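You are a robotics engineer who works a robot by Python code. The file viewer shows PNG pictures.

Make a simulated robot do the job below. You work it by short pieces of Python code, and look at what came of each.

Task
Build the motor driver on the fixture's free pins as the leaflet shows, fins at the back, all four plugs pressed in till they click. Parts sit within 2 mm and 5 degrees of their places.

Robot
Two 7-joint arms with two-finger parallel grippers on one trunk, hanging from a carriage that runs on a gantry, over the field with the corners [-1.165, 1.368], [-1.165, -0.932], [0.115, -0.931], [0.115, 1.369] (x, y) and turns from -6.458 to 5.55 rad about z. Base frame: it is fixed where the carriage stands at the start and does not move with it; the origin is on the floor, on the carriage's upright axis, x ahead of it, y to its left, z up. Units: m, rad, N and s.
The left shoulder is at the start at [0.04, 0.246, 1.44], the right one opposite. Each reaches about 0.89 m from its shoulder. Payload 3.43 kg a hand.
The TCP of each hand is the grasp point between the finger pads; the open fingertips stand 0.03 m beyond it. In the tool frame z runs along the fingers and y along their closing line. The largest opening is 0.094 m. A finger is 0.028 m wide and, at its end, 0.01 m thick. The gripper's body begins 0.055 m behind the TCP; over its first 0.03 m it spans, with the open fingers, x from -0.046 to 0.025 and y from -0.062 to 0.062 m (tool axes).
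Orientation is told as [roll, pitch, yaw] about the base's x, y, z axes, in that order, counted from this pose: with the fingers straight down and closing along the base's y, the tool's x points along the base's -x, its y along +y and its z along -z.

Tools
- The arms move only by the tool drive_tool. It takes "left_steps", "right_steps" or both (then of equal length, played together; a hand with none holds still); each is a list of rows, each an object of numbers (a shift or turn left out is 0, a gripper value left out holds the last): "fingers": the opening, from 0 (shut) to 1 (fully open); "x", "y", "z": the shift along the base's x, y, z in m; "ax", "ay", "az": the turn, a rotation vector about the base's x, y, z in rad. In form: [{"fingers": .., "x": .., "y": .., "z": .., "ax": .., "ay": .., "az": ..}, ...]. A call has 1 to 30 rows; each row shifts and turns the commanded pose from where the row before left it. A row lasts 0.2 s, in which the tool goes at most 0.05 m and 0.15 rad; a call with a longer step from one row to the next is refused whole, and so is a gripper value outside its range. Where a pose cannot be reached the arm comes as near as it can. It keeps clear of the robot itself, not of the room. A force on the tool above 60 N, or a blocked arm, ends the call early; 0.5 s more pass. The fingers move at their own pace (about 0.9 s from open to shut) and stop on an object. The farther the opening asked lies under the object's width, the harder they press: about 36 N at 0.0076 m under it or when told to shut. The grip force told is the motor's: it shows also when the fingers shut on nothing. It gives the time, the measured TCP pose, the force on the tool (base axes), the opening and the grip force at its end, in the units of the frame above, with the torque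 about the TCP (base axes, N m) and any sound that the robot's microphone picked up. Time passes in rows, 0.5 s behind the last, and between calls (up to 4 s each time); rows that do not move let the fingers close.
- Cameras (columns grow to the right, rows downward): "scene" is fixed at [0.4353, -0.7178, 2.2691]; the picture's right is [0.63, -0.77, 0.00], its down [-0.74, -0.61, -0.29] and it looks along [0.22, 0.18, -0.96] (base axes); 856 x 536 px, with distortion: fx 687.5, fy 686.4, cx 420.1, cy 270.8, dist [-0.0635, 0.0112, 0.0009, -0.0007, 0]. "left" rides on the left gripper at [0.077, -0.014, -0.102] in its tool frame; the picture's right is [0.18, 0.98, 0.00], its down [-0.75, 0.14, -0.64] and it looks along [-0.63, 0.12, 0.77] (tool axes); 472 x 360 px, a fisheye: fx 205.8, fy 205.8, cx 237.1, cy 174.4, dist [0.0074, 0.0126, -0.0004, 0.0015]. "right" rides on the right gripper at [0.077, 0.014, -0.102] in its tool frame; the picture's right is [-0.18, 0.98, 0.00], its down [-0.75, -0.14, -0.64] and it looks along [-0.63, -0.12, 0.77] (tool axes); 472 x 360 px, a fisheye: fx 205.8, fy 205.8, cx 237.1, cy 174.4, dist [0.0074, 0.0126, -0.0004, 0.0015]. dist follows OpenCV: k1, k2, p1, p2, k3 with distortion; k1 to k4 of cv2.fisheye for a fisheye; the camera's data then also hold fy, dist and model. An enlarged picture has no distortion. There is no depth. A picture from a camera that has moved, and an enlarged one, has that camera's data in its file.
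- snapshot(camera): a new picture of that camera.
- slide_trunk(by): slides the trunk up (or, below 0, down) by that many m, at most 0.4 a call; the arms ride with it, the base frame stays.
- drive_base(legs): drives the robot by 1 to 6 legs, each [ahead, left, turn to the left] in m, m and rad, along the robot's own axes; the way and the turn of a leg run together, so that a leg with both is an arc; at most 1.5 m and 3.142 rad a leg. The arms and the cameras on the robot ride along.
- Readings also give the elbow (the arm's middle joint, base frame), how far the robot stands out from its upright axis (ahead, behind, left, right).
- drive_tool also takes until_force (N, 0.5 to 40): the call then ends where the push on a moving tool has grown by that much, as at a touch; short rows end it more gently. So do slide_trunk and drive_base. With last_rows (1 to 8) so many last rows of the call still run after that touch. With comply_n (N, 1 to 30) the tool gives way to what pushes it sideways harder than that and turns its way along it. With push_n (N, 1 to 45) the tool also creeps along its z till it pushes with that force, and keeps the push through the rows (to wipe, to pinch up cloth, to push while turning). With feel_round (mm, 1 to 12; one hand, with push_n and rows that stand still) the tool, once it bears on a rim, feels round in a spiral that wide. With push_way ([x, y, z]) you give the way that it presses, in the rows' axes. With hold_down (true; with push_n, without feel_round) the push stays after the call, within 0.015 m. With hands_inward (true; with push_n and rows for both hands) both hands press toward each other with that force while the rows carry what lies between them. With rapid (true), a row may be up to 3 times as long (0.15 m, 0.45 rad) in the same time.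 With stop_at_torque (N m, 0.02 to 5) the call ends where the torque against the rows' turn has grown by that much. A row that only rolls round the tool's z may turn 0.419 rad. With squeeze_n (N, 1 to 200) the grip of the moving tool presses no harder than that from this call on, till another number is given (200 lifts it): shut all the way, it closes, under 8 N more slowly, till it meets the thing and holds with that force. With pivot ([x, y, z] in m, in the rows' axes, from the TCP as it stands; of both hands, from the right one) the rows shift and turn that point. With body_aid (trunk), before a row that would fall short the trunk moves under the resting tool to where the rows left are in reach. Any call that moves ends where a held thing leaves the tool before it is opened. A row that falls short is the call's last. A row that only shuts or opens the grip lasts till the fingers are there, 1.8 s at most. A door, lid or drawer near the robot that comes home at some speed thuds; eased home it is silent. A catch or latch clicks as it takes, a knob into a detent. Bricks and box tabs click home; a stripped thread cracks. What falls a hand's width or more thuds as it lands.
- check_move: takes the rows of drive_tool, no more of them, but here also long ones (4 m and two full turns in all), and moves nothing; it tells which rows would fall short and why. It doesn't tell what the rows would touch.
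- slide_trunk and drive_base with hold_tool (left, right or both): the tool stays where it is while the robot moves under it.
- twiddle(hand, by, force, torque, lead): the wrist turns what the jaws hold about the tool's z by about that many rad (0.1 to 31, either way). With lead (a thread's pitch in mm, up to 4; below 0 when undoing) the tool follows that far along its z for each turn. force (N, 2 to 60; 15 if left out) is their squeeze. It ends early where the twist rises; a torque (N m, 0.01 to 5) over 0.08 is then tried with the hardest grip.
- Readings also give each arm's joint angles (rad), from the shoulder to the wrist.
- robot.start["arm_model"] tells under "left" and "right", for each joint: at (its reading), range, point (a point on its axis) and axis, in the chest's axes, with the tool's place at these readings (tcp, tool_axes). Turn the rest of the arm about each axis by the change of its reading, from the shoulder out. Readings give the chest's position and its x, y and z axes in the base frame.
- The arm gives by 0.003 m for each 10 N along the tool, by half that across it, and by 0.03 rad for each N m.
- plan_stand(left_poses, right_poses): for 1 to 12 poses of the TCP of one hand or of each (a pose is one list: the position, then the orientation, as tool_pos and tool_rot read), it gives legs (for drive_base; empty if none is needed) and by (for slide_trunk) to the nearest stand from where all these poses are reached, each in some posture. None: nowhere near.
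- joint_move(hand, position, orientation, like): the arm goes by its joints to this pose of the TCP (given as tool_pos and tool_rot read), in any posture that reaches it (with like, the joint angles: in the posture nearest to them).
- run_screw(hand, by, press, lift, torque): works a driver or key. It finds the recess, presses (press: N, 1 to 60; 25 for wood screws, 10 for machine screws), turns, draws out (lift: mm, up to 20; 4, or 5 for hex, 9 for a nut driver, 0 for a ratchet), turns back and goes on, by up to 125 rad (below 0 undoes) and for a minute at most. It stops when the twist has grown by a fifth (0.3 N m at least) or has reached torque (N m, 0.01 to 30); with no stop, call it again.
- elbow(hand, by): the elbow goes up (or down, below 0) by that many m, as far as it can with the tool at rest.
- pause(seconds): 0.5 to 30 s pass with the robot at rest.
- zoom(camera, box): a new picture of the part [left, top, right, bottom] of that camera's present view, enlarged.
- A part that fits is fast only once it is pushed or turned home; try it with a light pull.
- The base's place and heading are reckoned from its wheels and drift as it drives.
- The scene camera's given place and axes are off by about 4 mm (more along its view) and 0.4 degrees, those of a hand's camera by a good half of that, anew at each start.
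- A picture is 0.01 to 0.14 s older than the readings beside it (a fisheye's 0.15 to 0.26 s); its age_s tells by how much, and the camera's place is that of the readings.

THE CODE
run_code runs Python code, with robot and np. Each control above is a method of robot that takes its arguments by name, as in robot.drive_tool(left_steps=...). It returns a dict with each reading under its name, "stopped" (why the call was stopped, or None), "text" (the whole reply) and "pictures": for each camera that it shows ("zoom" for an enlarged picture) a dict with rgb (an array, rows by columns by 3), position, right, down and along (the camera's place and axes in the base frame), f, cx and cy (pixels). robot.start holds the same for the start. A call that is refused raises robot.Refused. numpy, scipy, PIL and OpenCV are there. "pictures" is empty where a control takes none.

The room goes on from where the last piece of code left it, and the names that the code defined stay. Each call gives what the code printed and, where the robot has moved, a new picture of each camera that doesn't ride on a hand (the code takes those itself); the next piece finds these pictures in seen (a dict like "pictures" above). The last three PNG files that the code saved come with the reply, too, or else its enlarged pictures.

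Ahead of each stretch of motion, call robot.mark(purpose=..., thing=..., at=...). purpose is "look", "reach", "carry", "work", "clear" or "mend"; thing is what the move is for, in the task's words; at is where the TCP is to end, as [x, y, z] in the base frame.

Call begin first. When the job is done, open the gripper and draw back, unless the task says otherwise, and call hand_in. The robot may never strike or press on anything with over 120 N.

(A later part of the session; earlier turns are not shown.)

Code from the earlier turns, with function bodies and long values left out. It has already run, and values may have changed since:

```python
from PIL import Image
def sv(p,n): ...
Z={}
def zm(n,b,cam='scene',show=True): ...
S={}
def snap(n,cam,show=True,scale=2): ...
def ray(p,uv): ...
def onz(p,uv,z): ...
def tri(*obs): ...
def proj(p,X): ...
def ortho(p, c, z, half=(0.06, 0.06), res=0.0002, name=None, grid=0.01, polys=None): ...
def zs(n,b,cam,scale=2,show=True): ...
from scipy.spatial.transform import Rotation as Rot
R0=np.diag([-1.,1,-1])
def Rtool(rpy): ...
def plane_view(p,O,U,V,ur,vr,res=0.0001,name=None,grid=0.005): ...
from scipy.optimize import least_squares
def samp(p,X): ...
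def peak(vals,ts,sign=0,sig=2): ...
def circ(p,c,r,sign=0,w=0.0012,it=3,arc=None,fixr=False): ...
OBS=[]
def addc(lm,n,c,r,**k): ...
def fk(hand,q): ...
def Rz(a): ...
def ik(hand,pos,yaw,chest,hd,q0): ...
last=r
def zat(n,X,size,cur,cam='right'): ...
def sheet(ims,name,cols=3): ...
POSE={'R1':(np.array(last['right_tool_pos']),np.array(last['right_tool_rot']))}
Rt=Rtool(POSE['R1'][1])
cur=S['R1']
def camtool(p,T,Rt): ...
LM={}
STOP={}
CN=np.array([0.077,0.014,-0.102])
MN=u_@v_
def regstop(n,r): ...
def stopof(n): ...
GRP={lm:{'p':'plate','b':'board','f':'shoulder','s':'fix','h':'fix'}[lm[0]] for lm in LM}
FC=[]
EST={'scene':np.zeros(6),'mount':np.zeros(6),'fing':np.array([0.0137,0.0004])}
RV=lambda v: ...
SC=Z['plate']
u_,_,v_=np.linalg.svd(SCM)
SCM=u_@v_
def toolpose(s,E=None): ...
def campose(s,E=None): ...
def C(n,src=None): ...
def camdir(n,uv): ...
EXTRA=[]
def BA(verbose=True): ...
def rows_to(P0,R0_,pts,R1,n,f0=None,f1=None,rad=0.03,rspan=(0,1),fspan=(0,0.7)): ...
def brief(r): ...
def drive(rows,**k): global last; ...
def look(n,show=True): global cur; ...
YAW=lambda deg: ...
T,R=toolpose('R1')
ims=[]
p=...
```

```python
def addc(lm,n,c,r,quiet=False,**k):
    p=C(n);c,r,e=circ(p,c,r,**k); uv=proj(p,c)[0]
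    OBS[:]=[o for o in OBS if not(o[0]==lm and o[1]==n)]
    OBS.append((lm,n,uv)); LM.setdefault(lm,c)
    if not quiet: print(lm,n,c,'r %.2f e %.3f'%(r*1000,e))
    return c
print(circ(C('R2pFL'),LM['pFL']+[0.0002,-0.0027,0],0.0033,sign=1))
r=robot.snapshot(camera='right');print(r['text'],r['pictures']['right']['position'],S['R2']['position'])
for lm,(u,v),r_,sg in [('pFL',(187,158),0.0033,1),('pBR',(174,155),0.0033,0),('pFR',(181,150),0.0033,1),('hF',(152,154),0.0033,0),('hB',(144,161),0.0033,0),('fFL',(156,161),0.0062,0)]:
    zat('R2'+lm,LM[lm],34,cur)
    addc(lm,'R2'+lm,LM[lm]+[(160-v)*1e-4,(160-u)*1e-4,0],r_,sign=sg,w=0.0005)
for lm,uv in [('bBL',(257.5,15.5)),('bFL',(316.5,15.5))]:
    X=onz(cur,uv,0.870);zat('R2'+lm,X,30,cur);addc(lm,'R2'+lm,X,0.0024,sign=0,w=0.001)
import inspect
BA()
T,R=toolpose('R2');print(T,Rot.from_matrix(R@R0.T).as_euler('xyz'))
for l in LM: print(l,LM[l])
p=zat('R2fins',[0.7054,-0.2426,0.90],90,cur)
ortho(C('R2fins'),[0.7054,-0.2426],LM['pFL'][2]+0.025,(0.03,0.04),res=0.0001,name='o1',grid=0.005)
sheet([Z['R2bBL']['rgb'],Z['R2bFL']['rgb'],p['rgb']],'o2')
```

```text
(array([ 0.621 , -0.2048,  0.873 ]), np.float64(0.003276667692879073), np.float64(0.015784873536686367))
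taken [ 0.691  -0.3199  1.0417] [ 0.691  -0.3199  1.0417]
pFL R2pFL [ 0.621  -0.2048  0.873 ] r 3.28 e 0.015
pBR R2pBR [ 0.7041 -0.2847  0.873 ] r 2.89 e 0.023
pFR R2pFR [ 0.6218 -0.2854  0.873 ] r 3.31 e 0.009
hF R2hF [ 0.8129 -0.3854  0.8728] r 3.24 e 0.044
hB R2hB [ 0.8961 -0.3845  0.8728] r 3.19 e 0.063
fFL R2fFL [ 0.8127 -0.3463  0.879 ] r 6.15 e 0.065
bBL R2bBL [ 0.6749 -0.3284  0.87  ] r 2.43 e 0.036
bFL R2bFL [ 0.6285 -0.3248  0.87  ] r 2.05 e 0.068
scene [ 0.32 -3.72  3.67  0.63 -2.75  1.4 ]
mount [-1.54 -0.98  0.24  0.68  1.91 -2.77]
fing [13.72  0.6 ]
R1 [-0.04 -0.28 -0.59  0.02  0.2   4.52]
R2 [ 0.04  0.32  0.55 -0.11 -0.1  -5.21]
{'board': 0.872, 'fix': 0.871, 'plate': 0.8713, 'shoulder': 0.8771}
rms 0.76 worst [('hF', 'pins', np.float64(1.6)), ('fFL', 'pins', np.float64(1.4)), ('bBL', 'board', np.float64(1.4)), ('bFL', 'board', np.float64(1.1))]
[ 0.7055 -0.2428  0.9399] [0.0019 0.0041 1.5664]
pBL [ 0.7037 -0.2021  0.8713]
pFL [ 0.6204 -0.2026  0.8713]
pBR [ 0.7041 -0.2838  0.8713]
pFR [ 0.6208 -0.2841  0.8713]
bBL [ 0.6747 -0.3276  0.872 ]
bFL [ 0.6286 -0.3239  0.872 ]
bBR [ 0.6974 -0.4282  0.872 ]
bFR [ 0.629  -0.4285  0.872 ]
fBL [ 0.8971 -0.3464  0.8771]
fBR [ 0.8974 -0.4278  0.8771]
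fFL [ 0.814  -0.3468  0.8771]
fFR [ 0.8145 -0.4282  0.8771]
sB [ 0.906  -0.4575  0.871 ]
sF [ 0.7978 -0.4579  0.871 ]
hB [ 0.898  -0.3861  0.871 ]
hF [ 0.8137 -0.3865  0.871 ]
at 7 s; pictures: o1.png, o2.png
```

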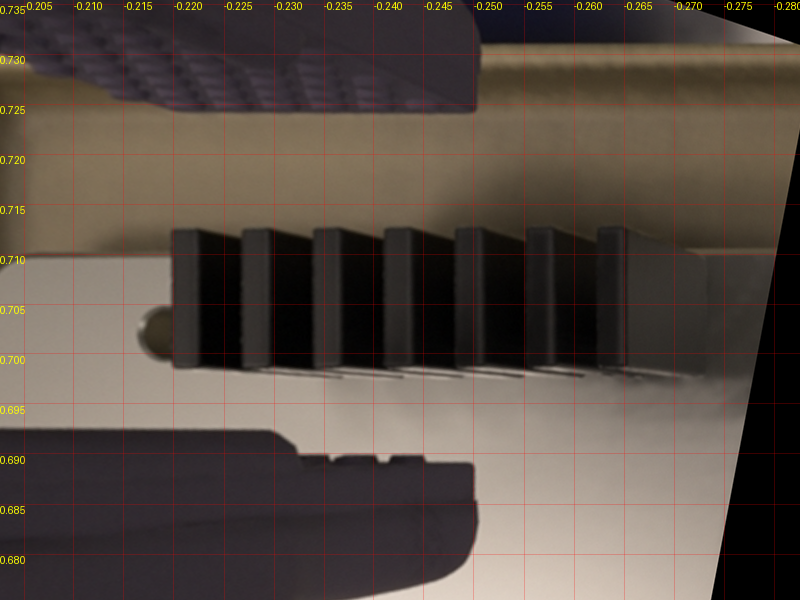

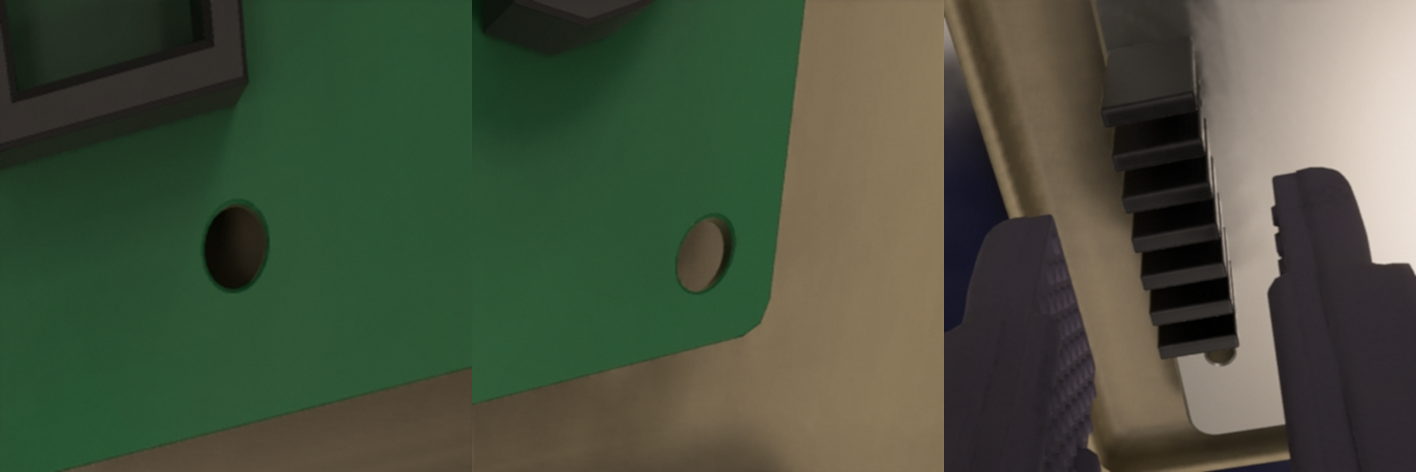

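```python
src_prior=np.array([.0007,.0007,.0007,.003,.003,.005])
def BA(verbose=True):
    keys=['scene','mount','fing']+list(STOP)
    for k in keys: EST.setdefault(k,np.zeros(6))
    lms=sorted({o[0] for o in OBS});gs=sorted({GRP.get(l,l) for l in lms})
    x0=np.r_[np.concatenate([EST[k] for k in keys]),np.concatenate([LM[l][:2] for l in lms]),[np.mean([LM[l][2] for l in lms if GRP.get(l,l)==g]) for g in gs]]
    ob=[(l,stopof(n),camdir(n,uv)) for l,n,uv in OBS]
    def un(x):
        E={};i=0
        for k in keys: E[k]=x[i:i+len(EST[k])];i+=len(EST[k])
        zz=dict(zip(gs,x[i+2*len(lms):]))
        return E,{l:np.array([x[i+2*j],x[i+2*j+1],zz[GRP.get(l,l)]]) for j,l in enumerate(lms)},zz
    def f(x):
        E,Lm,zz=un(x);cp={s:campose(s,E) for s in ['scene']+list(STOP)};res=[]
        for l,s,d in ob:
            o,M=cp[s];v=Lm[l]-o;nv=np.linalg.norm(v);res.append((v/nv-M@d)/(0.00008 if s=='scene' else 0.0005))
        res.append(E['scene']/[.006,.006,.006,.007,.007,.008]);res.append(E['mount']/[.002,.002,.003,.004,.004,.004])
        res.append((E['fing']-[0.0138,0.0004])/[0.0003,0.0007])
        Mm=RV(E['mount'][3:])@MN
        for s,sx,d in FC:
            v=np.array([sx*E['fing'][0],s*(0.047+E['fing'][1]),0.030])-CN-E['mount'][:3]
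            res.append((v/np.linalg.norm(v)-Mm@d)/0.001)
        for s in STOP: res.append(E[s]/src_prior)
        res.append((np.array(list(zz.values()))-x0[-len(gs):])/0.02)
        for g in EXTRA: res.append(np.atleast_1d(g(E,Lm,zz)))
        return np.concatenate(res)
    o=least_squares(f,x0,x_scale=0.001,loss='soft_l1',f_scale=2,max_nfev=15)
    E,Lm,zz=un(o.x);EST.update(E);LM.update(Lm)
    e=np.linalg.norm(o.fun[:3*len(ob)].reshape(-1,3),axis=1)
    if verbose:
        for k in keys[:3]+keys[3:][-4:]: print(k,(EST[k]*1000).round(2))
        print({g:round(float(z),4) for g,z in zz.items()})
        print('rms',np.sqrt((e**2).mean()).round(2),'worst',[(OBS[i][0],OBS[i][1],float(e[i].round(1))) for i in np.argsort(-e)[:4]])
addc('bFL','R2bFL',LM['bFL'],0.00245,sign=1,w=0.0002,it=1)
BA()
def pp(s):
    T,R=toolpose(s);print(s,'tool',T,'tilt/yaw',Rot.from_matrix(R@R0.T).as_euler('zyx')[::-1]);return T,R
T,R=pp('R2')
d=LM['pBL']+LM['pBR']-LM['pFL']-LM['pFR'];yp=np.arctan2(d[1],d[0])
G=(LM['pBL']+LM['pBR'])/2+[0.0017,0,0.034];print(G,yp)
robot.mark(purpose='reach',thing='plate, by its fins',at=G.tolist())
drive(rows_to(T,R,[G],YAW(90+np.degrees(yp)),4)+[{'fingers':0.0}])
look('R3');
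```

```text
bFL R2bFL [ 0.6285 -0.3239  0.872 ] r 2.43 e 0.045
scene [-0.15 -1.46  3.42 -0.69 -3.09  1.  ]
mount [-1.41 -0.91  0.29  1.07  1.   -2.69]
fing [13.73  0.61]
R1 [-0.04 -0.35 -0.61 -0.17  0.92  5.07]
R2 [ 0.04  0.38  0.56 -0.53 -0.29 -5.4 ]
{'board': 0.8723, 'fix': 0.8711, 'plate': 0.8714, 'shoulder': 0.8771}
rms 0.65 worst [('fFL', 'pins', 1.5), ('hF', 'pins', 1.4), ('fFL', 'R2fFL', 1.1), ('hB', 'pins', 1.1)]
R2 tool [ 0.7055 -0.2428  0.9399] tilt/yaw [-0.0045  0.0017  1.5662]
[ 0.7056 -0.243   0.9054] 0.0048656984042462605
time_s: 8.9
right_tool_pos: [0.7064, -0.2428, 0.9042]
right_tool_rot: [-0.002, -0.002, 1.576]
right_ft_force: [1.7, 1.0, 0.0]
right_wrist_torque: [-0.06, 0.16, -0.04]
right_gripper_width: 0.0141
right_grasp_force: 36.3
right_joint angles: [-0.578, 1.703, 0.04, 1.92, -1.021, -0.072, 1.415]
right_elbow: [0.6558, -0.4815, 1.3208]
right joints allow a turn about the tool's z of: [1.571, -4.887]
R3 T [ 0.7064 -0.2428  0.9042] T from cam [ 0.7047 -0.243   0.9047] rot diff [ 0.0005 -0.0005 -0.0009]
at 9 s; pictures: scene, R3.png
```

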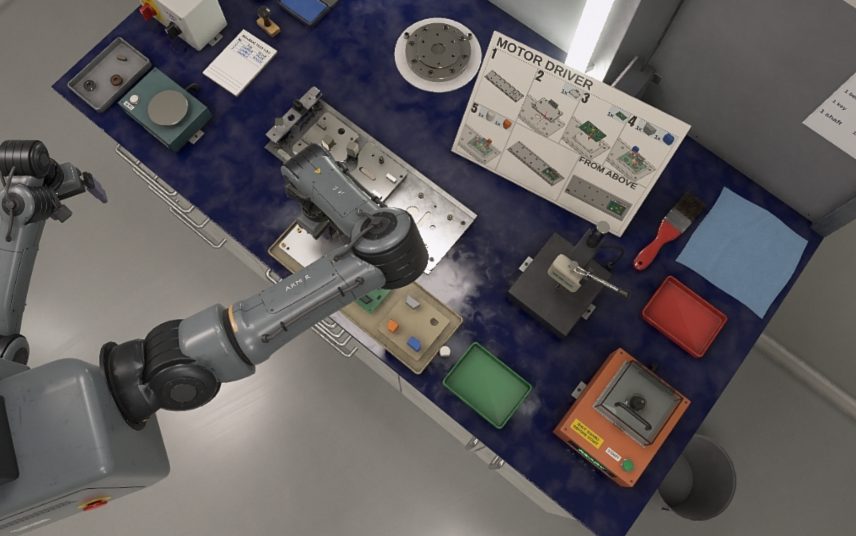

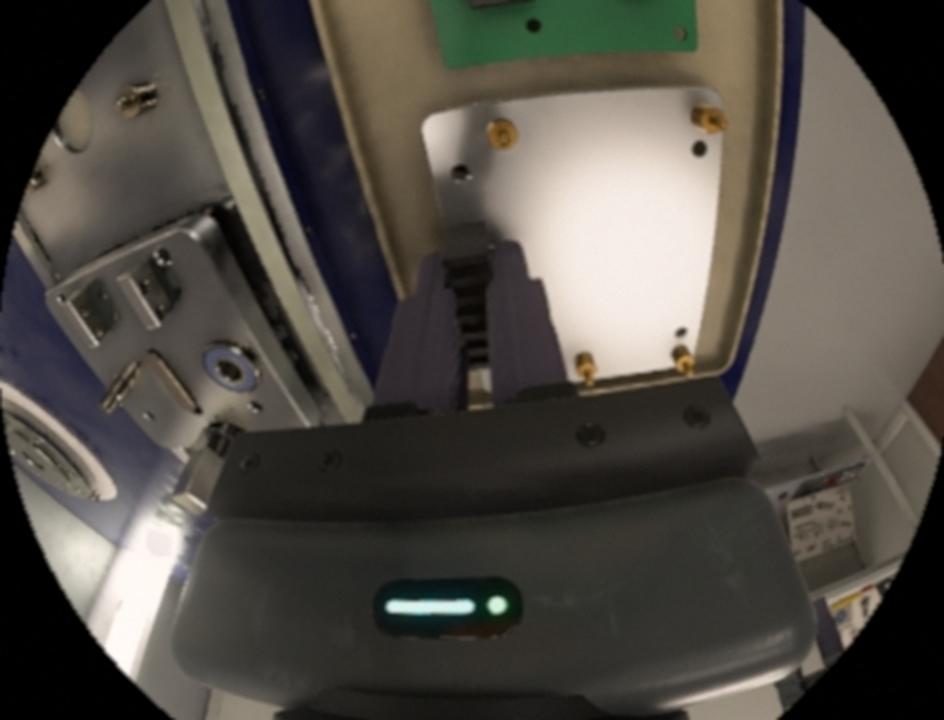

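```python
for lm,r_ in [('pFL',.0033),('pBR',.0033),('pFR',.0033),('bBL',.00243),('bFL',.00243)]:
    zat('R3'+lm,LM[lm],34,cur);addc(lm,'R3'+lm,LM[lm],r_,sign=1,w=0.0012)
T,R=toolpose('R3')
d=LM['fBL']+LM['fBR']-LM['fFL']-LM['fFR'];yf=np.arctan2(d[1],d[0])
H=(LM['fBL']+LM['fBR'])/2+[0.0017,0,0];H[2]=0.938;print(H,yf)
robot.mark(purpose='carry',thing='plate onto the fixture pins',at=[float(H[0]),float(H[1]),0.919])
drive(rows_to(T,R,[[T[0],T[1],0.98],[H[0],H[1],0.98],H],R,14,rad=0.04))
look('R4');
```

```text
pFL R3pFL [ 0.6199 -0.2008  0.8714] r 3.35 e 0.012
pBR R3pBR [ 0.7042 -0.2829  0.8714] r 3.07 e 0.059
pFR R3pFR [ 0.6203 -0.2829  0.8714] r 3.37 e 0.008
bBL R3bBL [ 0.6738 -0.3268  0.8723] r 2.42 e 0.038
bFL R3bFL [ 0.6273 -0.3228  0.8723] r 2.56 e 0.011
[ 0.8989 -0.387   0.938 ] 0.004847531372811617
time_s: 12.3
right_tool_pos: [0.9003, -0.3885, 0.9373]
right_tool_rot: [-0.001, -0.004, 1.578]
right_ft_force: [0.2, 0.5, -2.9]
right_wrist_torque: [0.01, -0.11, 0.02]
right_gripper_width: 0.0142
right_grasp_force: 35.9
right_joint angles: [-0.496, 1.82, -0.298, 1.234, -0.846, 0.456, 0.909]
right_elbow: [0.6549, -0.4676, 1.3524]
right joints allow a turn about the tool's z of: [2.269, -4.887]
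R4 T [ 0.9003 -0.3885  0.9373] T from cam [ 0.8973 -0.3875  0.9381] rot diff [ 0.0007 -0.0003  0.0008]
at 12 s; pictures: scene, R4.png
```

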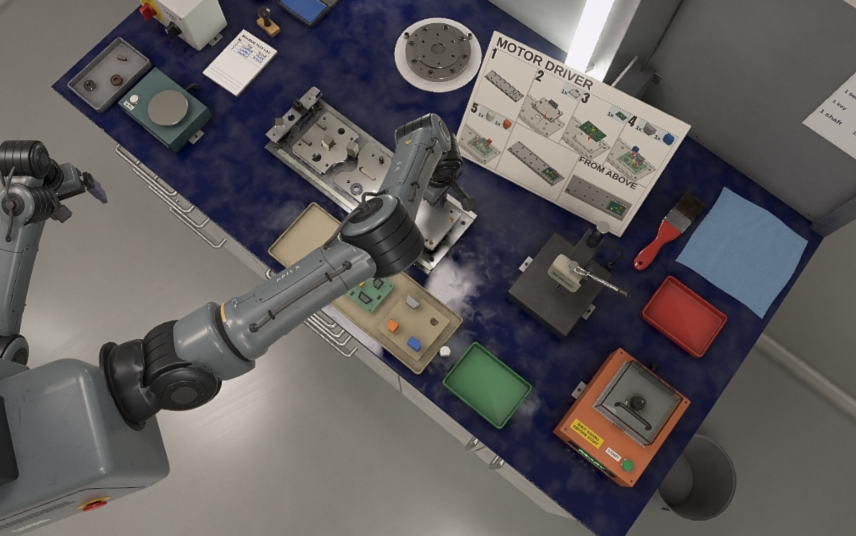

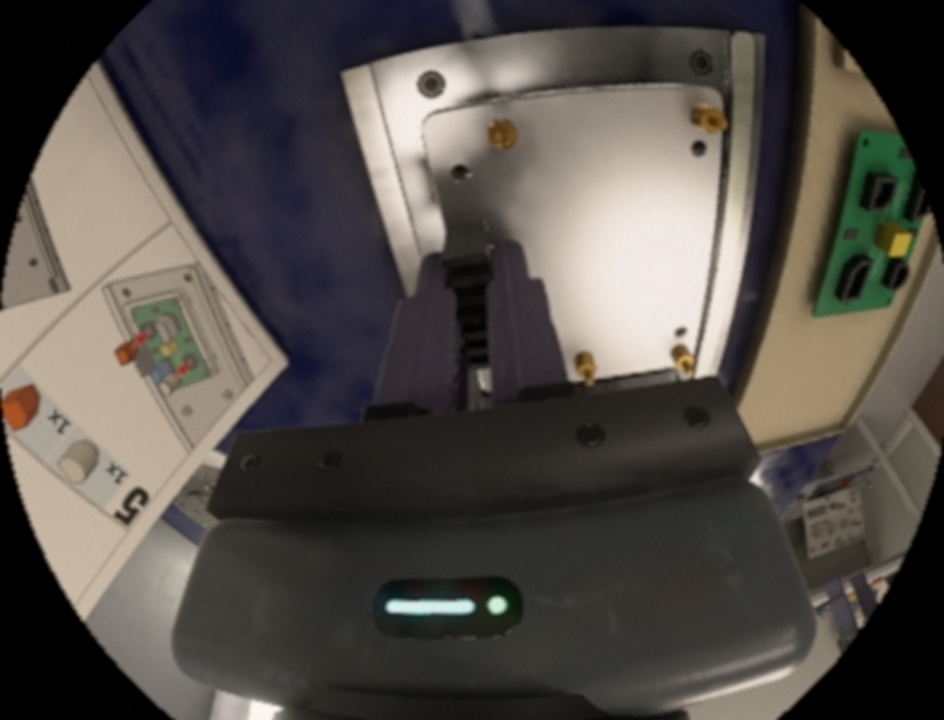

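```python
ims=[]
for lm in ['sB','sF','bBR','bBL']:
    zat('R4'+lm,LM[lm],34,cur);ims.append(ortho(C('R4'+lm),LM[lm],LM[lm][2],(0.008,0.008),res=0.00005))
T4,R4=toolpose('R4');T3,R3=toolpose('R3')
HP={}
for lm in ['pFL','pBR','pFR']:
    X=T4+R4@R3.T@(LM[lm]+[0,0.001,0]-T3);HP[lm]=X
    zat('R4'+lm,X,34,cur);ims.append(ortho(C('R4'+lm),X,X[2],(0.008,0.008),res=0.00005))
for lm in ['sB','sF']: ims.append(ortho(C('pins'),LM[lm],LM[lm][2],(0.008,0.008),res=0.00005))
ims.append(ortho(C('R3pBR'),LM['pBR'],LM['pBR'][2],(0.008,0.008),res=0.00005))
sheet(ims,'o1',4)
zm('s4',[405,195,485,275]);
```

```text
at 12 s; pictures: o1.png, s4.png
```

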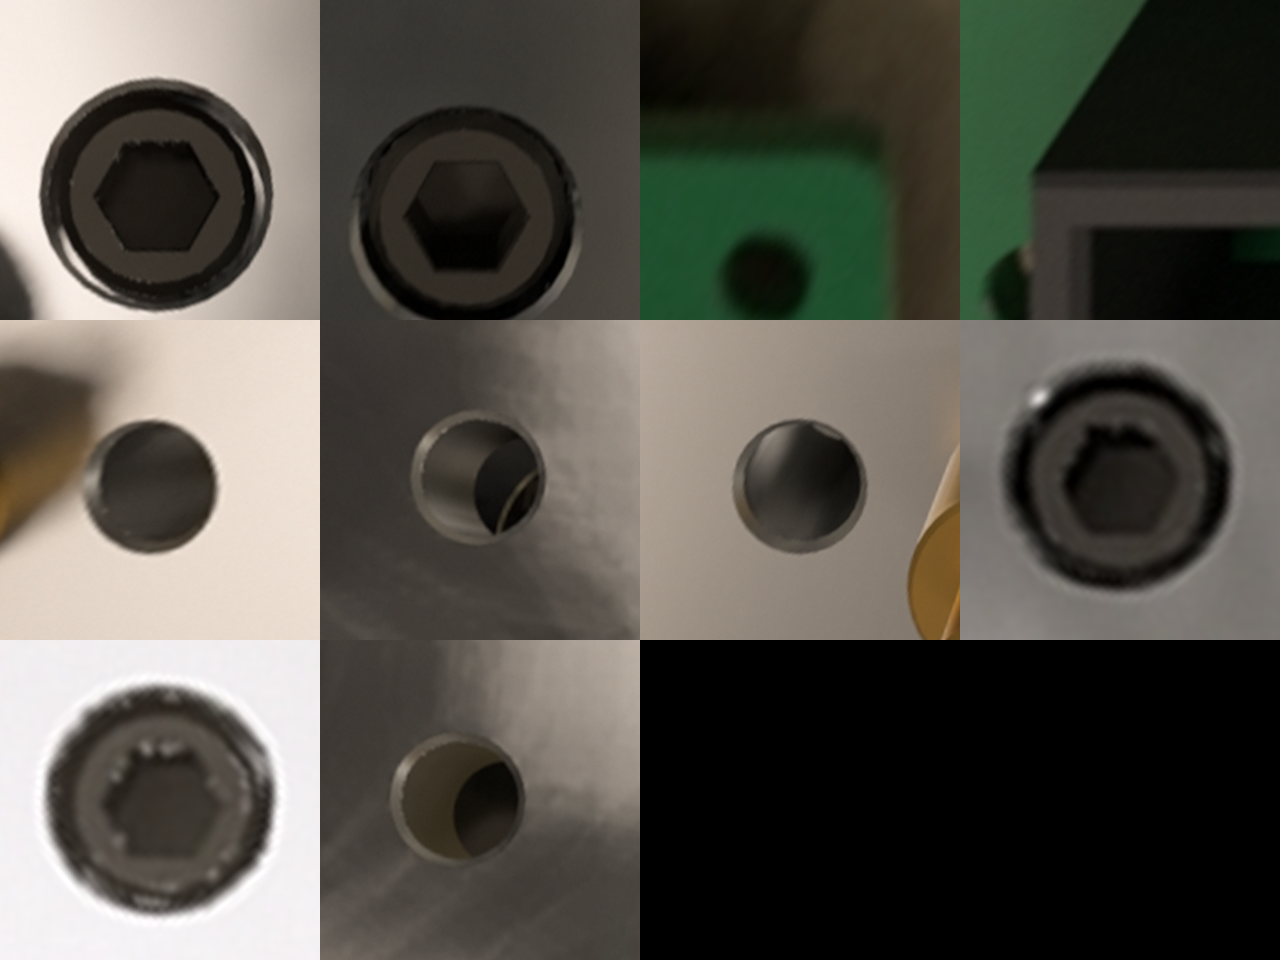

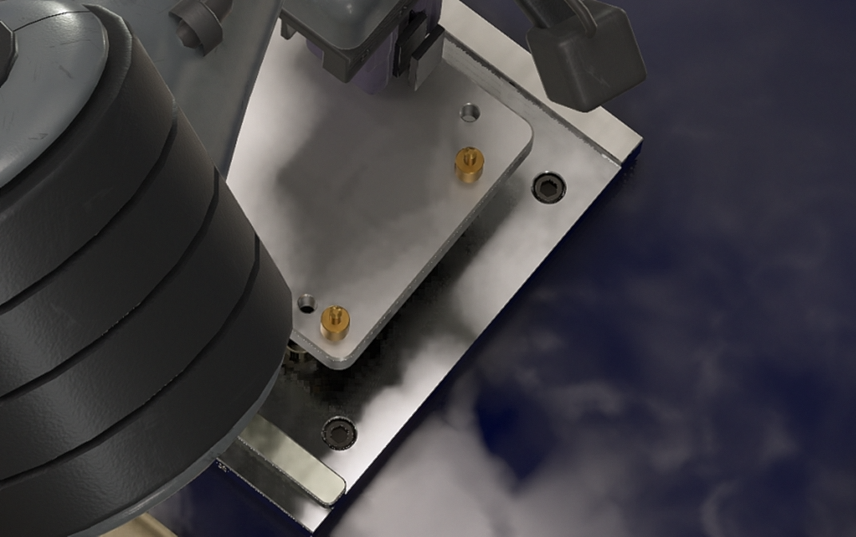

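```python
def off(X,u,v,res=5e-5,c=160): return np.array(X)+[(c-v)*res,(c-u)*res,0]
addc('sB','R4sB',off(LM['sB'],156,195),0.0058,sign=1,w=0.0003)
addc('sF','R4sF',off(LM['sF'],145,222),0.0058,sign=0,w=0.00025,it=1)
addc('bBR','R4bBR',off(LM['bBR'],126,277),0.0023,sign=1,w=0.0005)
addc('sB','s4',LM['sB'],0.0057,sign=1,w=0.0004);addc('sF','s4',LM['sF'],0.0057,sign=1,w=0.0004)
addc('pBR','R3pBR',off(LM['pBR'],137,159),0.00337,sign=0,w=0.00015,it=1,fixr=True)
for lm,(u,v) in dict(pFL=(151,166),pBR=(158,157),pFR=(160,166)).items():
    GRP['4'+lm]='4'+lm
    addc('4'+lm,'R4'+lm,off(HP[lm],u,v),0.00337,sign=0,w=0.00015,it=1,fixr=True)
addc('4pBR','s4',onz(C('s4'),(469.5,112.5),0.905),0.0032,sign=1,w=0.0005)
addc('4pFR','s4',onz(C('s4'),(306.5,303),0.905),0.0032,sign=1,w=0.0005)
EXTRA.append(lambda E,L,zz:np.array([np.linalg.norm(L['4'+a]-L['4'+b])-np.linalg.norm(L[a]-L[b]) for a,b in[('pFL','pBR'),('pFL','pFR'),('pBR','pFR')]])/0.0001)
OBS[:]=[o for o in OBS if not(o[1].startswith('R3p'))]
BA()
T,R=pp('R4')
for k in['FL','BR','FR']: print(k,LM['4p'+k],LM['f'+k],(LM['f'+k]-LM['4p'+k])*1000)
```

```text
sB R4sB [ 0.9042 -0.4572  0.8711] r 5.81 e 0.009
sF R4sF [ 0.7946 -0.4571  0.8711] r 5.85 e 0.021
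bBR R4bBR [ 0.6914 -0.4263  0.8723] r 2.20 e 0.084
sB s4 [ 0.906  -0.4575  0.8711] r 5.48 e 0.070
sF s4 [ 0.7976 -0.458   0.8711] r 5.44 e 0.078
pBR R3pBR [ 0.7041 -0.2826  0.8714] r 3.37 e 0.019
4pFL R4pFL [ 0.8133 -0.3463  0.9049] r 3.37 e 0.032
4pBR R4pBR [ 0.8975 -0.4277  0.9046] r 3.37 e 0.016
4pFR R4pFR [ 0.8138 -0.4282  0.9047] r 3.37 e 0.010
4pBR s4 [ 0.8985 -0.4286  0.905 ] r 3.07 e 0.085
4pFR s4 [ 0.8156 -0.4292  0.905 ] r 2.85 e 0.110
scene [-0.16 -0.95  3.05 -0.44 -2.75 -0.01]
mount [-1.37 -0.91  0.27  1.4   0.97 -3.26]
fing [13.73  0.62]
R1 [-0.29 -0.22 -0.09  0.03  1.35  4.13]
R2 [-0.28  0.59  1.31 -0.3   0.59 -6.46]
R3 [ 0.22 -0.6  -0.01 -0.06 -0.01  0.67]
R4 [ 1.02 -0.03 -1.61 -0.15 -1.92  2.18]
{'4pBR': 0.9038, '4pFL': 0.904, '4pFR': 0.9039, 'board': 0.8736, 'fix': 0.8717, 'plate': 0.8726, 'shoulder': 0.8778}
rms 0.77 worst [('fFL', 'pins', 1.7), ('bFL', 'board', 1.5), ('sF', 's4', 1.5), ('hF', 'pins', 1.4)]
R4 tool [ 0.8998 -0.3881  0.9361] tilt/yaw [ 0.0035 -0.0027  1.5798]
FL [ 0.8148 -0.3474  0.904 ] [ 0.8135 -0.3466  0.8778] [ -1.2595   0.8125 -26.2136]
BR [ 0.8986 -0.428   0.9038] [ 0.8968 -0.4275  0.8778] [ -1.8564   0.4972 -25.9758]
FR [ 0.8156 -0.4287  0.9039] [ 0.8139 -0.4278  0.8778] [ -1.6034   0.9519 -26.1297]
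at 12 s; pictures: none, as the robot has not moved
```

```python
def rigid2(A,B):
    A=np.array(A)[:,:2];B=np.array(B)[:,:2];a=A-A.mean(0);b=B-B.mean(0)
    th=np.arctan2((a[:,0]*b[:,1]-a[:,1]*b[:,0]).sum(),(a*b).sum())
    return th,np.r_[B.mean(0)-Rz(th)[:2,:2]@A.mean(0),0]
ks=['FL','BR','FR']
th,t=rigid2([LM['4p'+k] for k in ks],[LM['f'+k] for k in ks]);G=Rz(th)@T+t+[0,0,-0.005];print(th,G-T)
INH={k:R.T@(LM['4p'+k]-T) for k in ks}
drive(rows_to(T,R,[G],Rz(th)@R,2))
look('R5',show=False)
T,R=toolpose('R5');ims=[]
for lm in ['sB','sF']:
    zat('R5'+lm,LM[lm],34,cur);ims.append(ortho(C('R5'+lm),LM[lm],LM[lm][2],(0.008,0.008),res=0.00005))
for k in ks:
    X=T+R@INH[k];HP['p'+k]=X;zat('R5p'+k,X,34,cur);ims.append(ortho(C('R5p'+k),X,X[2],(0.008,0.008),res=0.00005))
sheet(ims,'o1',3)
zm('s5',[405,195,485,275]);
```

```text
-0.0051884138848812995 [-0.0015  0.0005 -0.005 ]
time_s: 13.0
right_tool_pos: [0.8976, -0.3879, 0.9315]
right_tool_rot: [-0.001, -0.004, 1.578]
right_ft_force: [0.0, 0.0, -2.8]
right_wrist_torque: [0.0, -0.17, 0.01]
right_gripper_width: 0.0142
right_grasp_force: 35.4
right_joint angles: [-0.52, 1.813, -0.278, 1.234, -0.84, 0.447, 0.913]
right_elbow: [0.658, -0.4688, 1.3486]
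right joints allow a turn about the tool's z of: [2.269, -4.887]
R5 T [ 0.8976 -0.3879  0.9315] T from cam [ 0.896  -0.3879  0.9327] rot diff [ 0.0012 -0.0003  0.0004]
at 13 s; pictures: scene, o1.png, s5.png
```

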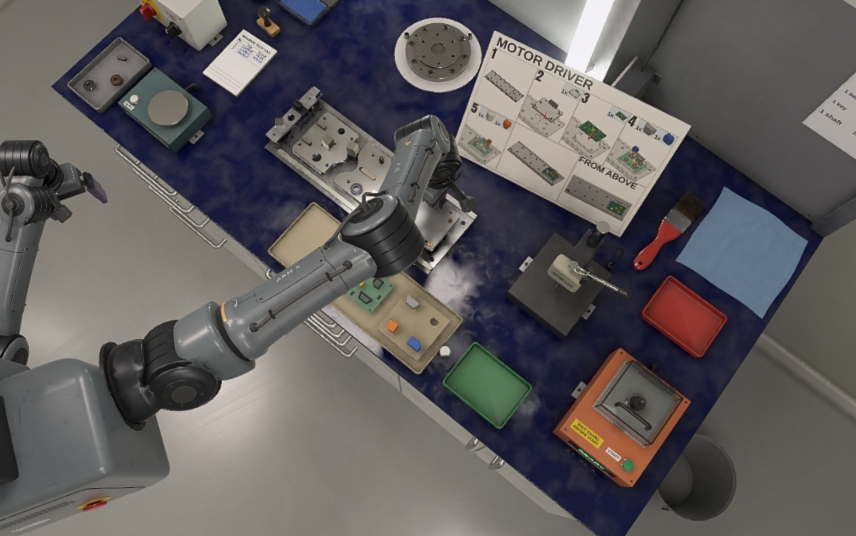

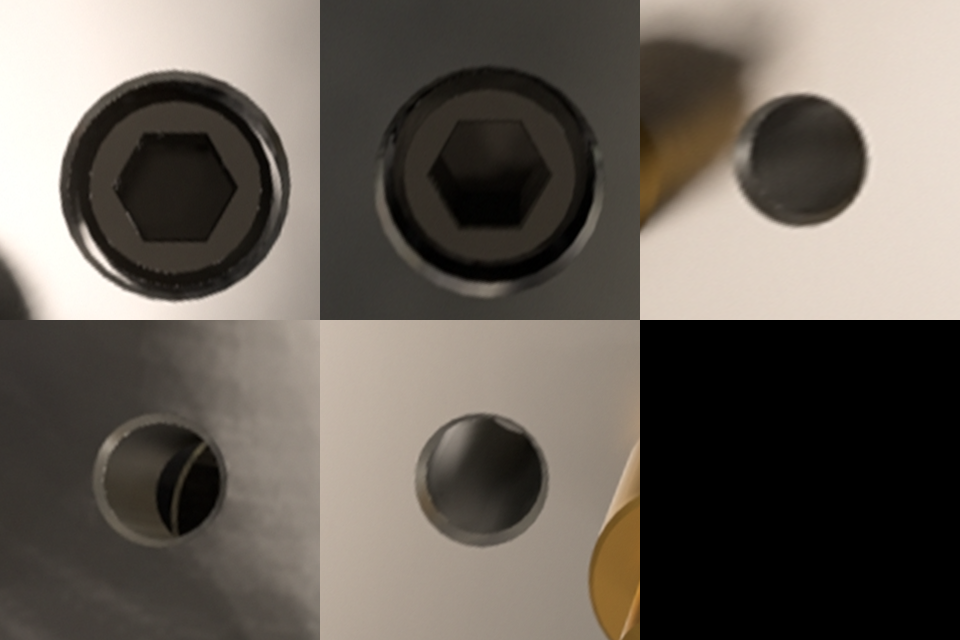

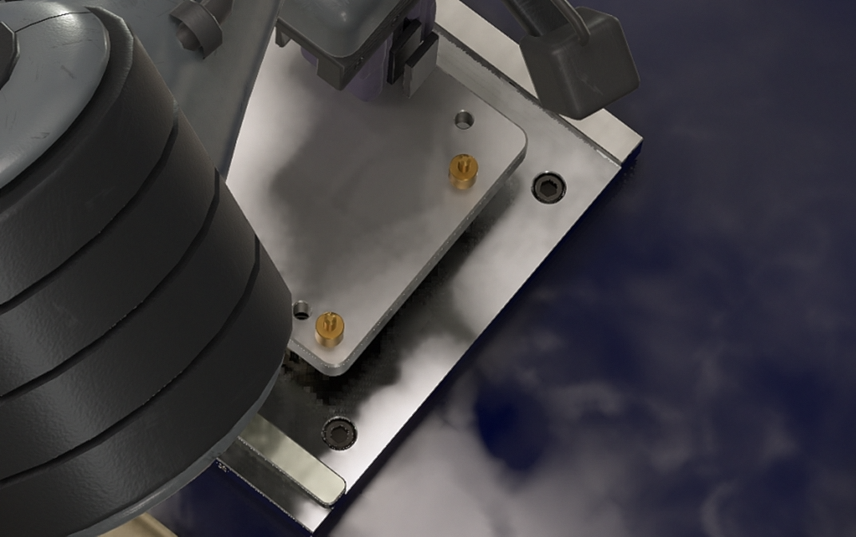

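```python
addc('sB','R5sB',off(LM['sB'],175,185),0.0058,sign=1,w=0.0003)
addc('sF','R5sF',off(LM['sF'],170,182),0.0058,sign=0,w=0.00025,it=1)
drive([{'z':-0.003}]*3+[{'z':-0.0015}]*6,until_force=7)
look('R6',show=False)
T,R=toolpose('R6');ims=[]
for lm in ['sB','sF']:
    zat('R6'+lm,LM[lm],34,cur);ims.append(ortho(C('R6'+lm),LM[lm],LM[lm][2],(0.008,0.008),res=0.00005))
for k in ks:
    X=T+R@INH[k];HP['p'+k]=X;zat('R6p'+k,X,34,cur);ims.append(ortho(C('R6p'+k),X,X[2],(0.008,0.008),res=0.00005));print(X)
sheet(ims,'o1',3)
zm('s6',[405,195,485,275]);
```

```text
sB R5sB [ 0.9041 -0.458   0.8717] r 5.75 e 0.009
sF R5sF [ 0.7961 -0.458   0.8717] r 5.76 e 0.021
time_s: 15.1
right_tool_pos: [0.8979, -0.3874, 0.9202]
right_tool_rot: [-0.002, -0.002, 1.576]
right_ft_force: [-1.4, -0.4, -2.1]
right_wrist_torque: [-0.08, -0.14, -0.04]
right_gripper_width: 0.0142
right_grasp_force: 36.1
right_joint angles: [-0.607, 1.803, -0.215, 1.218, -0.817, 0.445, 0.92]
right_elbow: [0.658, -0.465, 1.3413]
right joints allow a turn about the tool's z of: [2.269, -4.887]
stopped in row 8 (right hand): the force on the tool changed by as much as was asked; the commanded pose now lies on the row's line, as far along as the tool got
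R6 T [ 0.8979 -0.3874  0.9202] T from cam [ 0.8963 -0.3876  0.9212] rot diff [-0.0006 -0.0014 -0.0003]
[ 0.8122 -0.3466  0.8887]
[ 0.8957 -0.4274  0.8884]
[ 0.8127 -0.4279  0.8887]
at 15 s; pictures: scene, o1.png, s6.png
```

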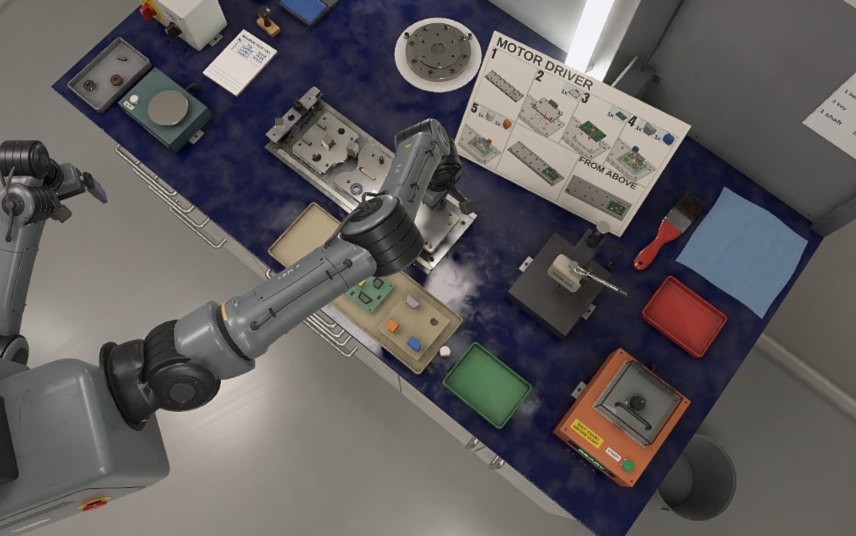

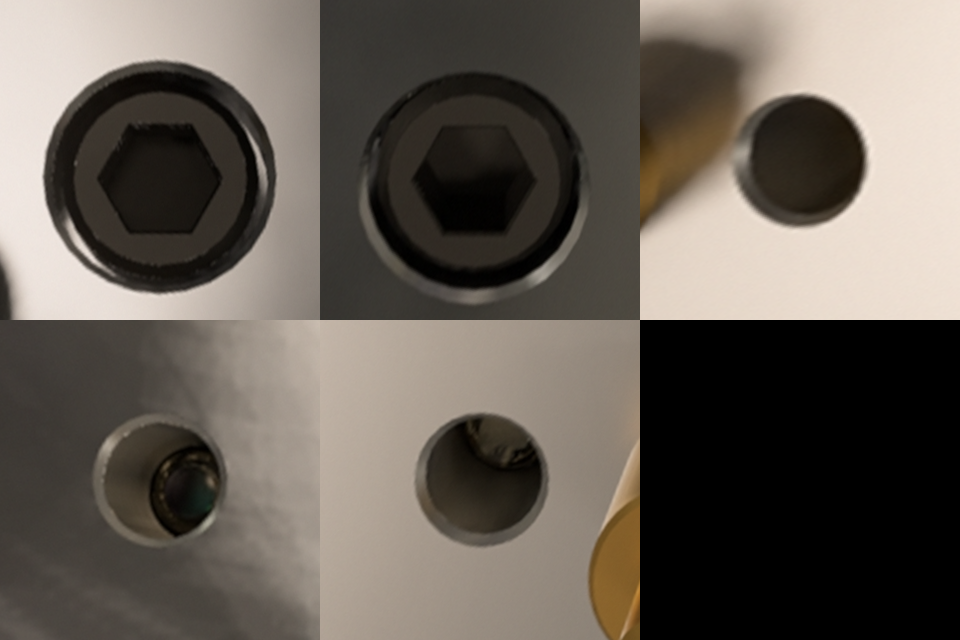

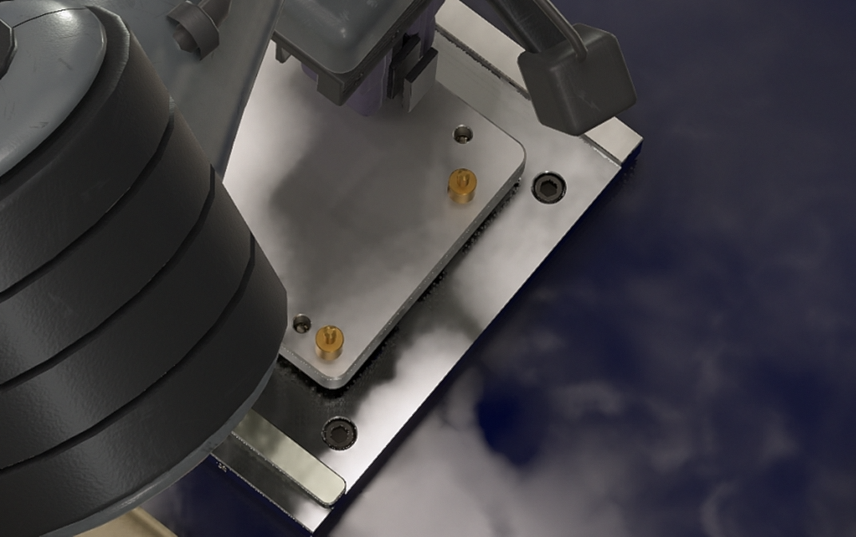

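```python
drive([{'z':-0.0012},{'z':-0.0010},{},{}])
look('R7',show=False)
T,R=toolpose('R7');ims=[]
for lm in ['sB','sF']:
    zat('R7'+lm,LM[lm],34,cur);ims.append(ortho(C('R7'+lm),LM[lm],LM[lm][2],(0.008,0.008),res=0.00005))
for k in ks:
    X=T+R@INH[k];HP['p'+k]=X;zat('R7p'+k,X,34,cur);ims.append(ortho(C('R7p'+k),X,X[2],(0.008,0.008),res=0.00005));print(X)
sheet(ims,'o1',3)
```

```text
time_s: 16.0
right_tool_pos: [0.898, -0.3875, 0.9202]
right_tool_rot: [0.0, -0.002, 1.574]
right_ft_force: [-1.8, -1.0, 3.2]
right_mean force: [-2.38, -1.1, 2.75]
right_wrist_torque: [-0.11, -0.08, -0.16]
right_gripper_width: 0.0142
right_grasp_force: 36.1
right_joint angles: [-0.616, 1.805, -0.208, 1.216, -0.817, 0.449, 0.922]
right_elbow: [0.6581, -0.4697, 1.3438]
right joints allow a turn about the tool's z of: [2.269, -4.887]
R7 T [ 0.898  -0.3875  0.9202] T from cam [ 0.8965 -0.3876  0.9212] rot diff [-0.0006 -0.0011 -0.001 ]
[ 0.8123 -0.3465  0.8889]
[ 0.8957 -0.4275  0.8884]
[ 0.8127 -0.4278  0.8889]
at 16 s; pictures: scene, o1.png
```

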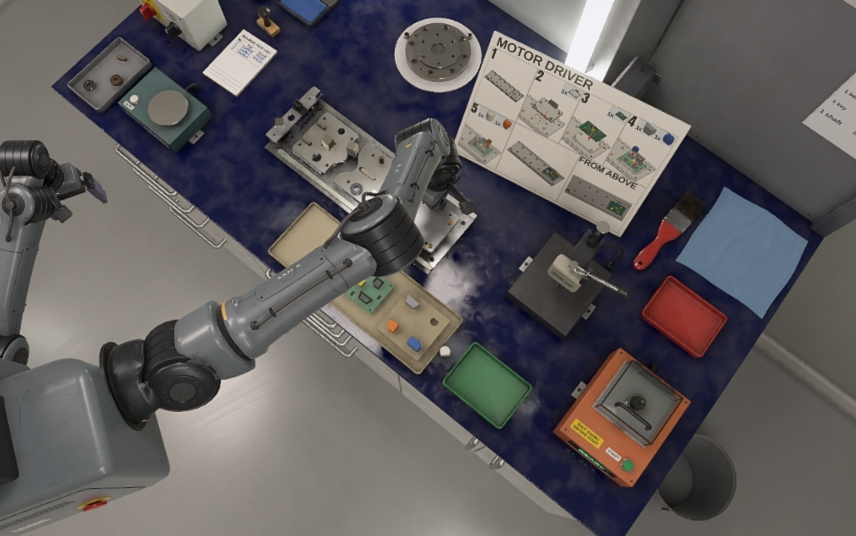

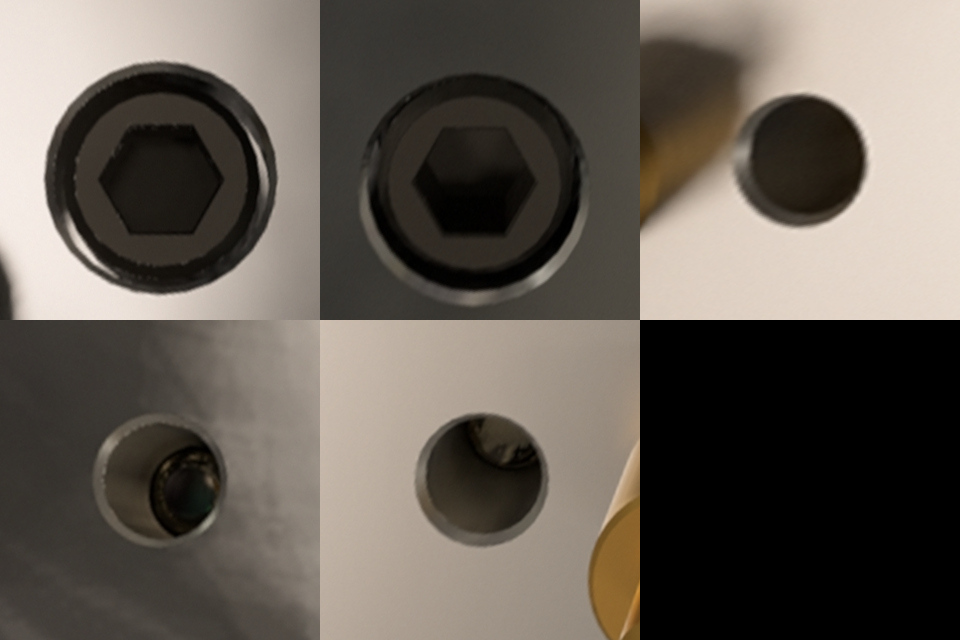

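```python
X=tri((Z['plate'],(230,291)),(Z['L0c'],(238,55.5)))[0]
Xl=onz(Z['L0c'],(238,55.5),0.8726);print(Xl,onz(Z['L0c'],(30.5,19.5),0.8726))
a=plane_view(Z['L0c'],Xl+[0,0.021,0],[1,0,0],[0,0,-1],(-0.015,0.045),(-0.01,0.025))
b=plane_view(C('plate'),LM['pFR']+[0,-0.021,0],[1,0,0],[0,0,-1],(-0.015,0.045),(-0.01,0.025))
zm('s7',[405,195,485,275],show=False)
c=plane_view(C('s7'),np.r_[LM['fFR'][:2],0.888]+[0,-0.021,0],[1,0,0],[0,0,-1],(-0.015,0.045),(-0.01,0.025))
d=plane_view(C('R2fFL'),LM['fFL'],[0,-1,0],[0,0,-1],(-0.015,0.015),(-0.015,0.02))
sheet([a,b,c,d],'o1',2)
for k,uv in[('fBR',(462.5,133.5)),('fFR',(301.5,323.5))]:
    for z in(0.886,0.888,0.890): print(k,z,(circ(C('s7'),onz(C('s7'),uv,z),0.0032,sign=1,w=0.0005)[0]-LM[k])*1000)
g=lambda im:(255*(im/255.)**0.5).astype(np.uint8)
sheet([g(ortho(C('R7p'+k),HP['p'+k],HP['p'+k][2],(0.005,0.005),res=0.00002)) for k in['BR','FR']],'o2')
```

```text
[ 0.6207 -0.2002  0.8726] [ 0.6207 -0.2797  0.8726]
fBR 0.886 [0.6546 0.2836 8.1876]
fBR 0.888 [-0.0123 -0.137  10.1876]
fBR 0.89 [-0.6793 -0.5576 12.1876]
fFR 0.886 [0.4141 0.0285 8.1876]
fFR 0.888 [-0.133  -0.3914 10.1876]
fFR 0.89 [-0.6802 -0.8112 12.1876]
at 16 s; pictures: o1.png, o2.png
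```

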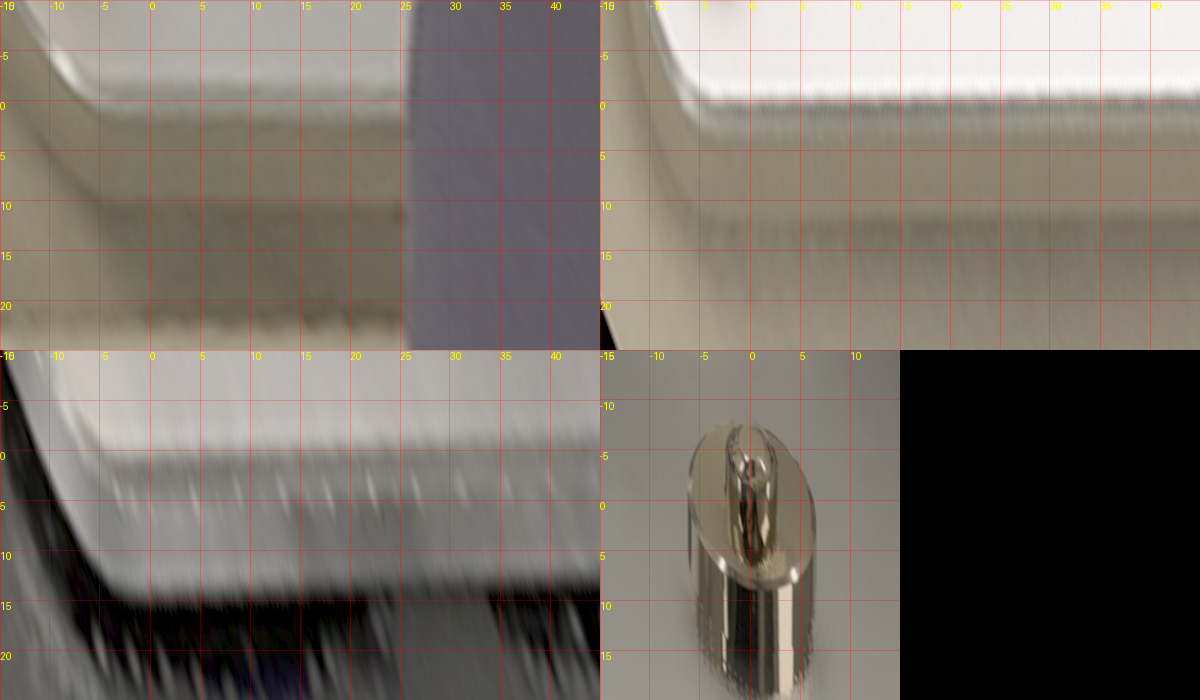

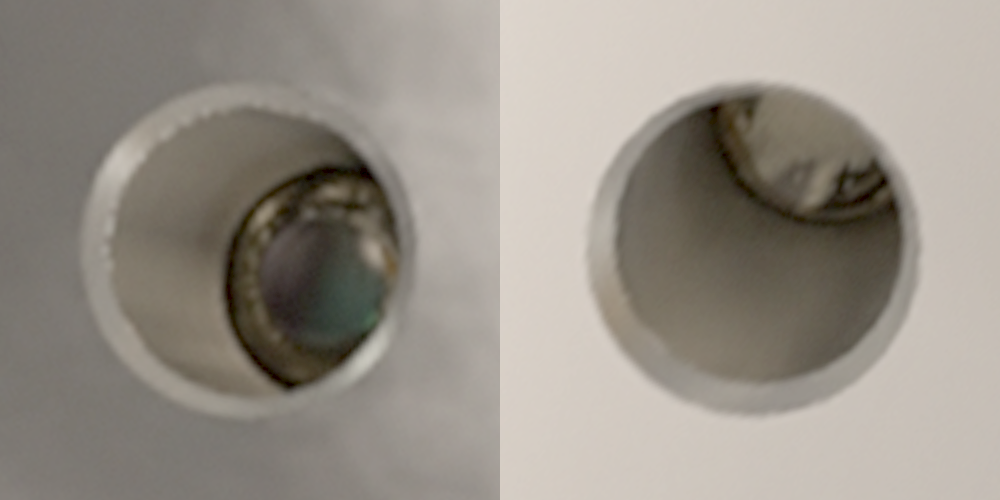

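```python
addc('sB','R7sB',off(LM['sB'],161,178),0.0058,sign=1,w=0.0003)
addc('sF','R7sF',off(LM['sF'],155,189),0.0058,sign=0,w=0.00025,it=1)
for k in ks:
    GRP['q'+k]='plate2';addc('q'+k,'R7p'+k,off(HP['p'+k],161,160),0.00335,sign=0,w=0.00015,it=1,fixr=True)
for k,uv in[('BR',(462.5,133.5)),('FR',(301.5,323.5))]: addc('q'+k,'s7',onz(C('s7'),uv,0.888),0.0032,sign=1,w=0.0005)
BA();cur=C('R7')
p=zat('R7board',[0.668,-0.377,0.88],50,cur)
Image.fromarray(g(p['rgb'])).resize((944,944),Image.LANCZOS).save('o1.png')
bc=(LM['bFL']+LM['bBR'])/2;print(bc)
plane_view(C('R7board'),bc+[0.008,0,0],[0,1,0],[0,0,-1],(-0.05,0.05),(-0.03,0.03),name='o2')
SO={'BL':(0.6612-0.6580,-0.1942+0.2421),'FL':(0.6152-0.6580,-0.1902+0.2421),'BR':(0.6840-0.6580,-0.2945+0.2421),'FR':(0.6157-0.6580,-0.2947+0.2421)}
pc=(LM['qFL']+LM['qBR'])/2;ims=[]
for k,v in SO.items():
    X=pc+[v[0],v[1],0.008];zat('R7so'+k,X,40,cur);ims.append(ortho(C('R7so'+k),X,X[2],(0.012,0.012),res=0.00005))
sheet(ims,'o3',2)
```

```text
sB R7sB [ 0.9045 -0.4573  0.8717] r 5.80 e 0.010
sF R7sF [ 0.7957 -0.4572  0.8717] r 5.79 e 0.016
qFL R7pFL [ 0.8123 -0.3465  0.8889] r 3.35 e 0.026
qBR R7pBR [ 0.8957 -0.4275  0.8884] r 3.35 e 0.012
qFR R7pFR [ 0.8127 -0.4279  0.8889] r 3.35 e 0.018
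qBR s7 [ 0.8968 -0.4276  0.888 ] r 3.01 e 0.052
qFR s7 [ 0.8138 -0.4281  0.888 ] r 2.94 e 0.053
scene [-0.32  1.89  1.05 -1.33 -2.3  -2.8 ]
mount [-1.33 -0.73  0.09  1.94  1.23 -2.27]
fing [13.74  0.68]
R4 [ 0.03 -0.18 -1.16 -0.61 -4.28  0.28]
R5 [ 0.24  0.52  0.45 -0.01  0.31  0.73]
R6 [-0. -0. -0.  0.  0.  0.]
R7 [-0.06 -0.19 -0.47  0.69 -0.3   1.18]
{'4pBR': 0.9046, '4pFL': 0.9047, '4pFR': 0.9047, 'board': 0.8742, 'fix': 0.8724, 'plate': 0.8732, 'plate2': 0.889, 'shoulder': 0.8785}
rms 0.66 worst [('fFL', 'pins', 1.7), ('sF', 's4', 1.4), ('hF', 'pins', 1.3), ('4pFR', 's4', 1.3)]
[ 0.6622 -0.3754  0.8742]
at 16 s; pictures: o1.png, o2.png, o3.png
```

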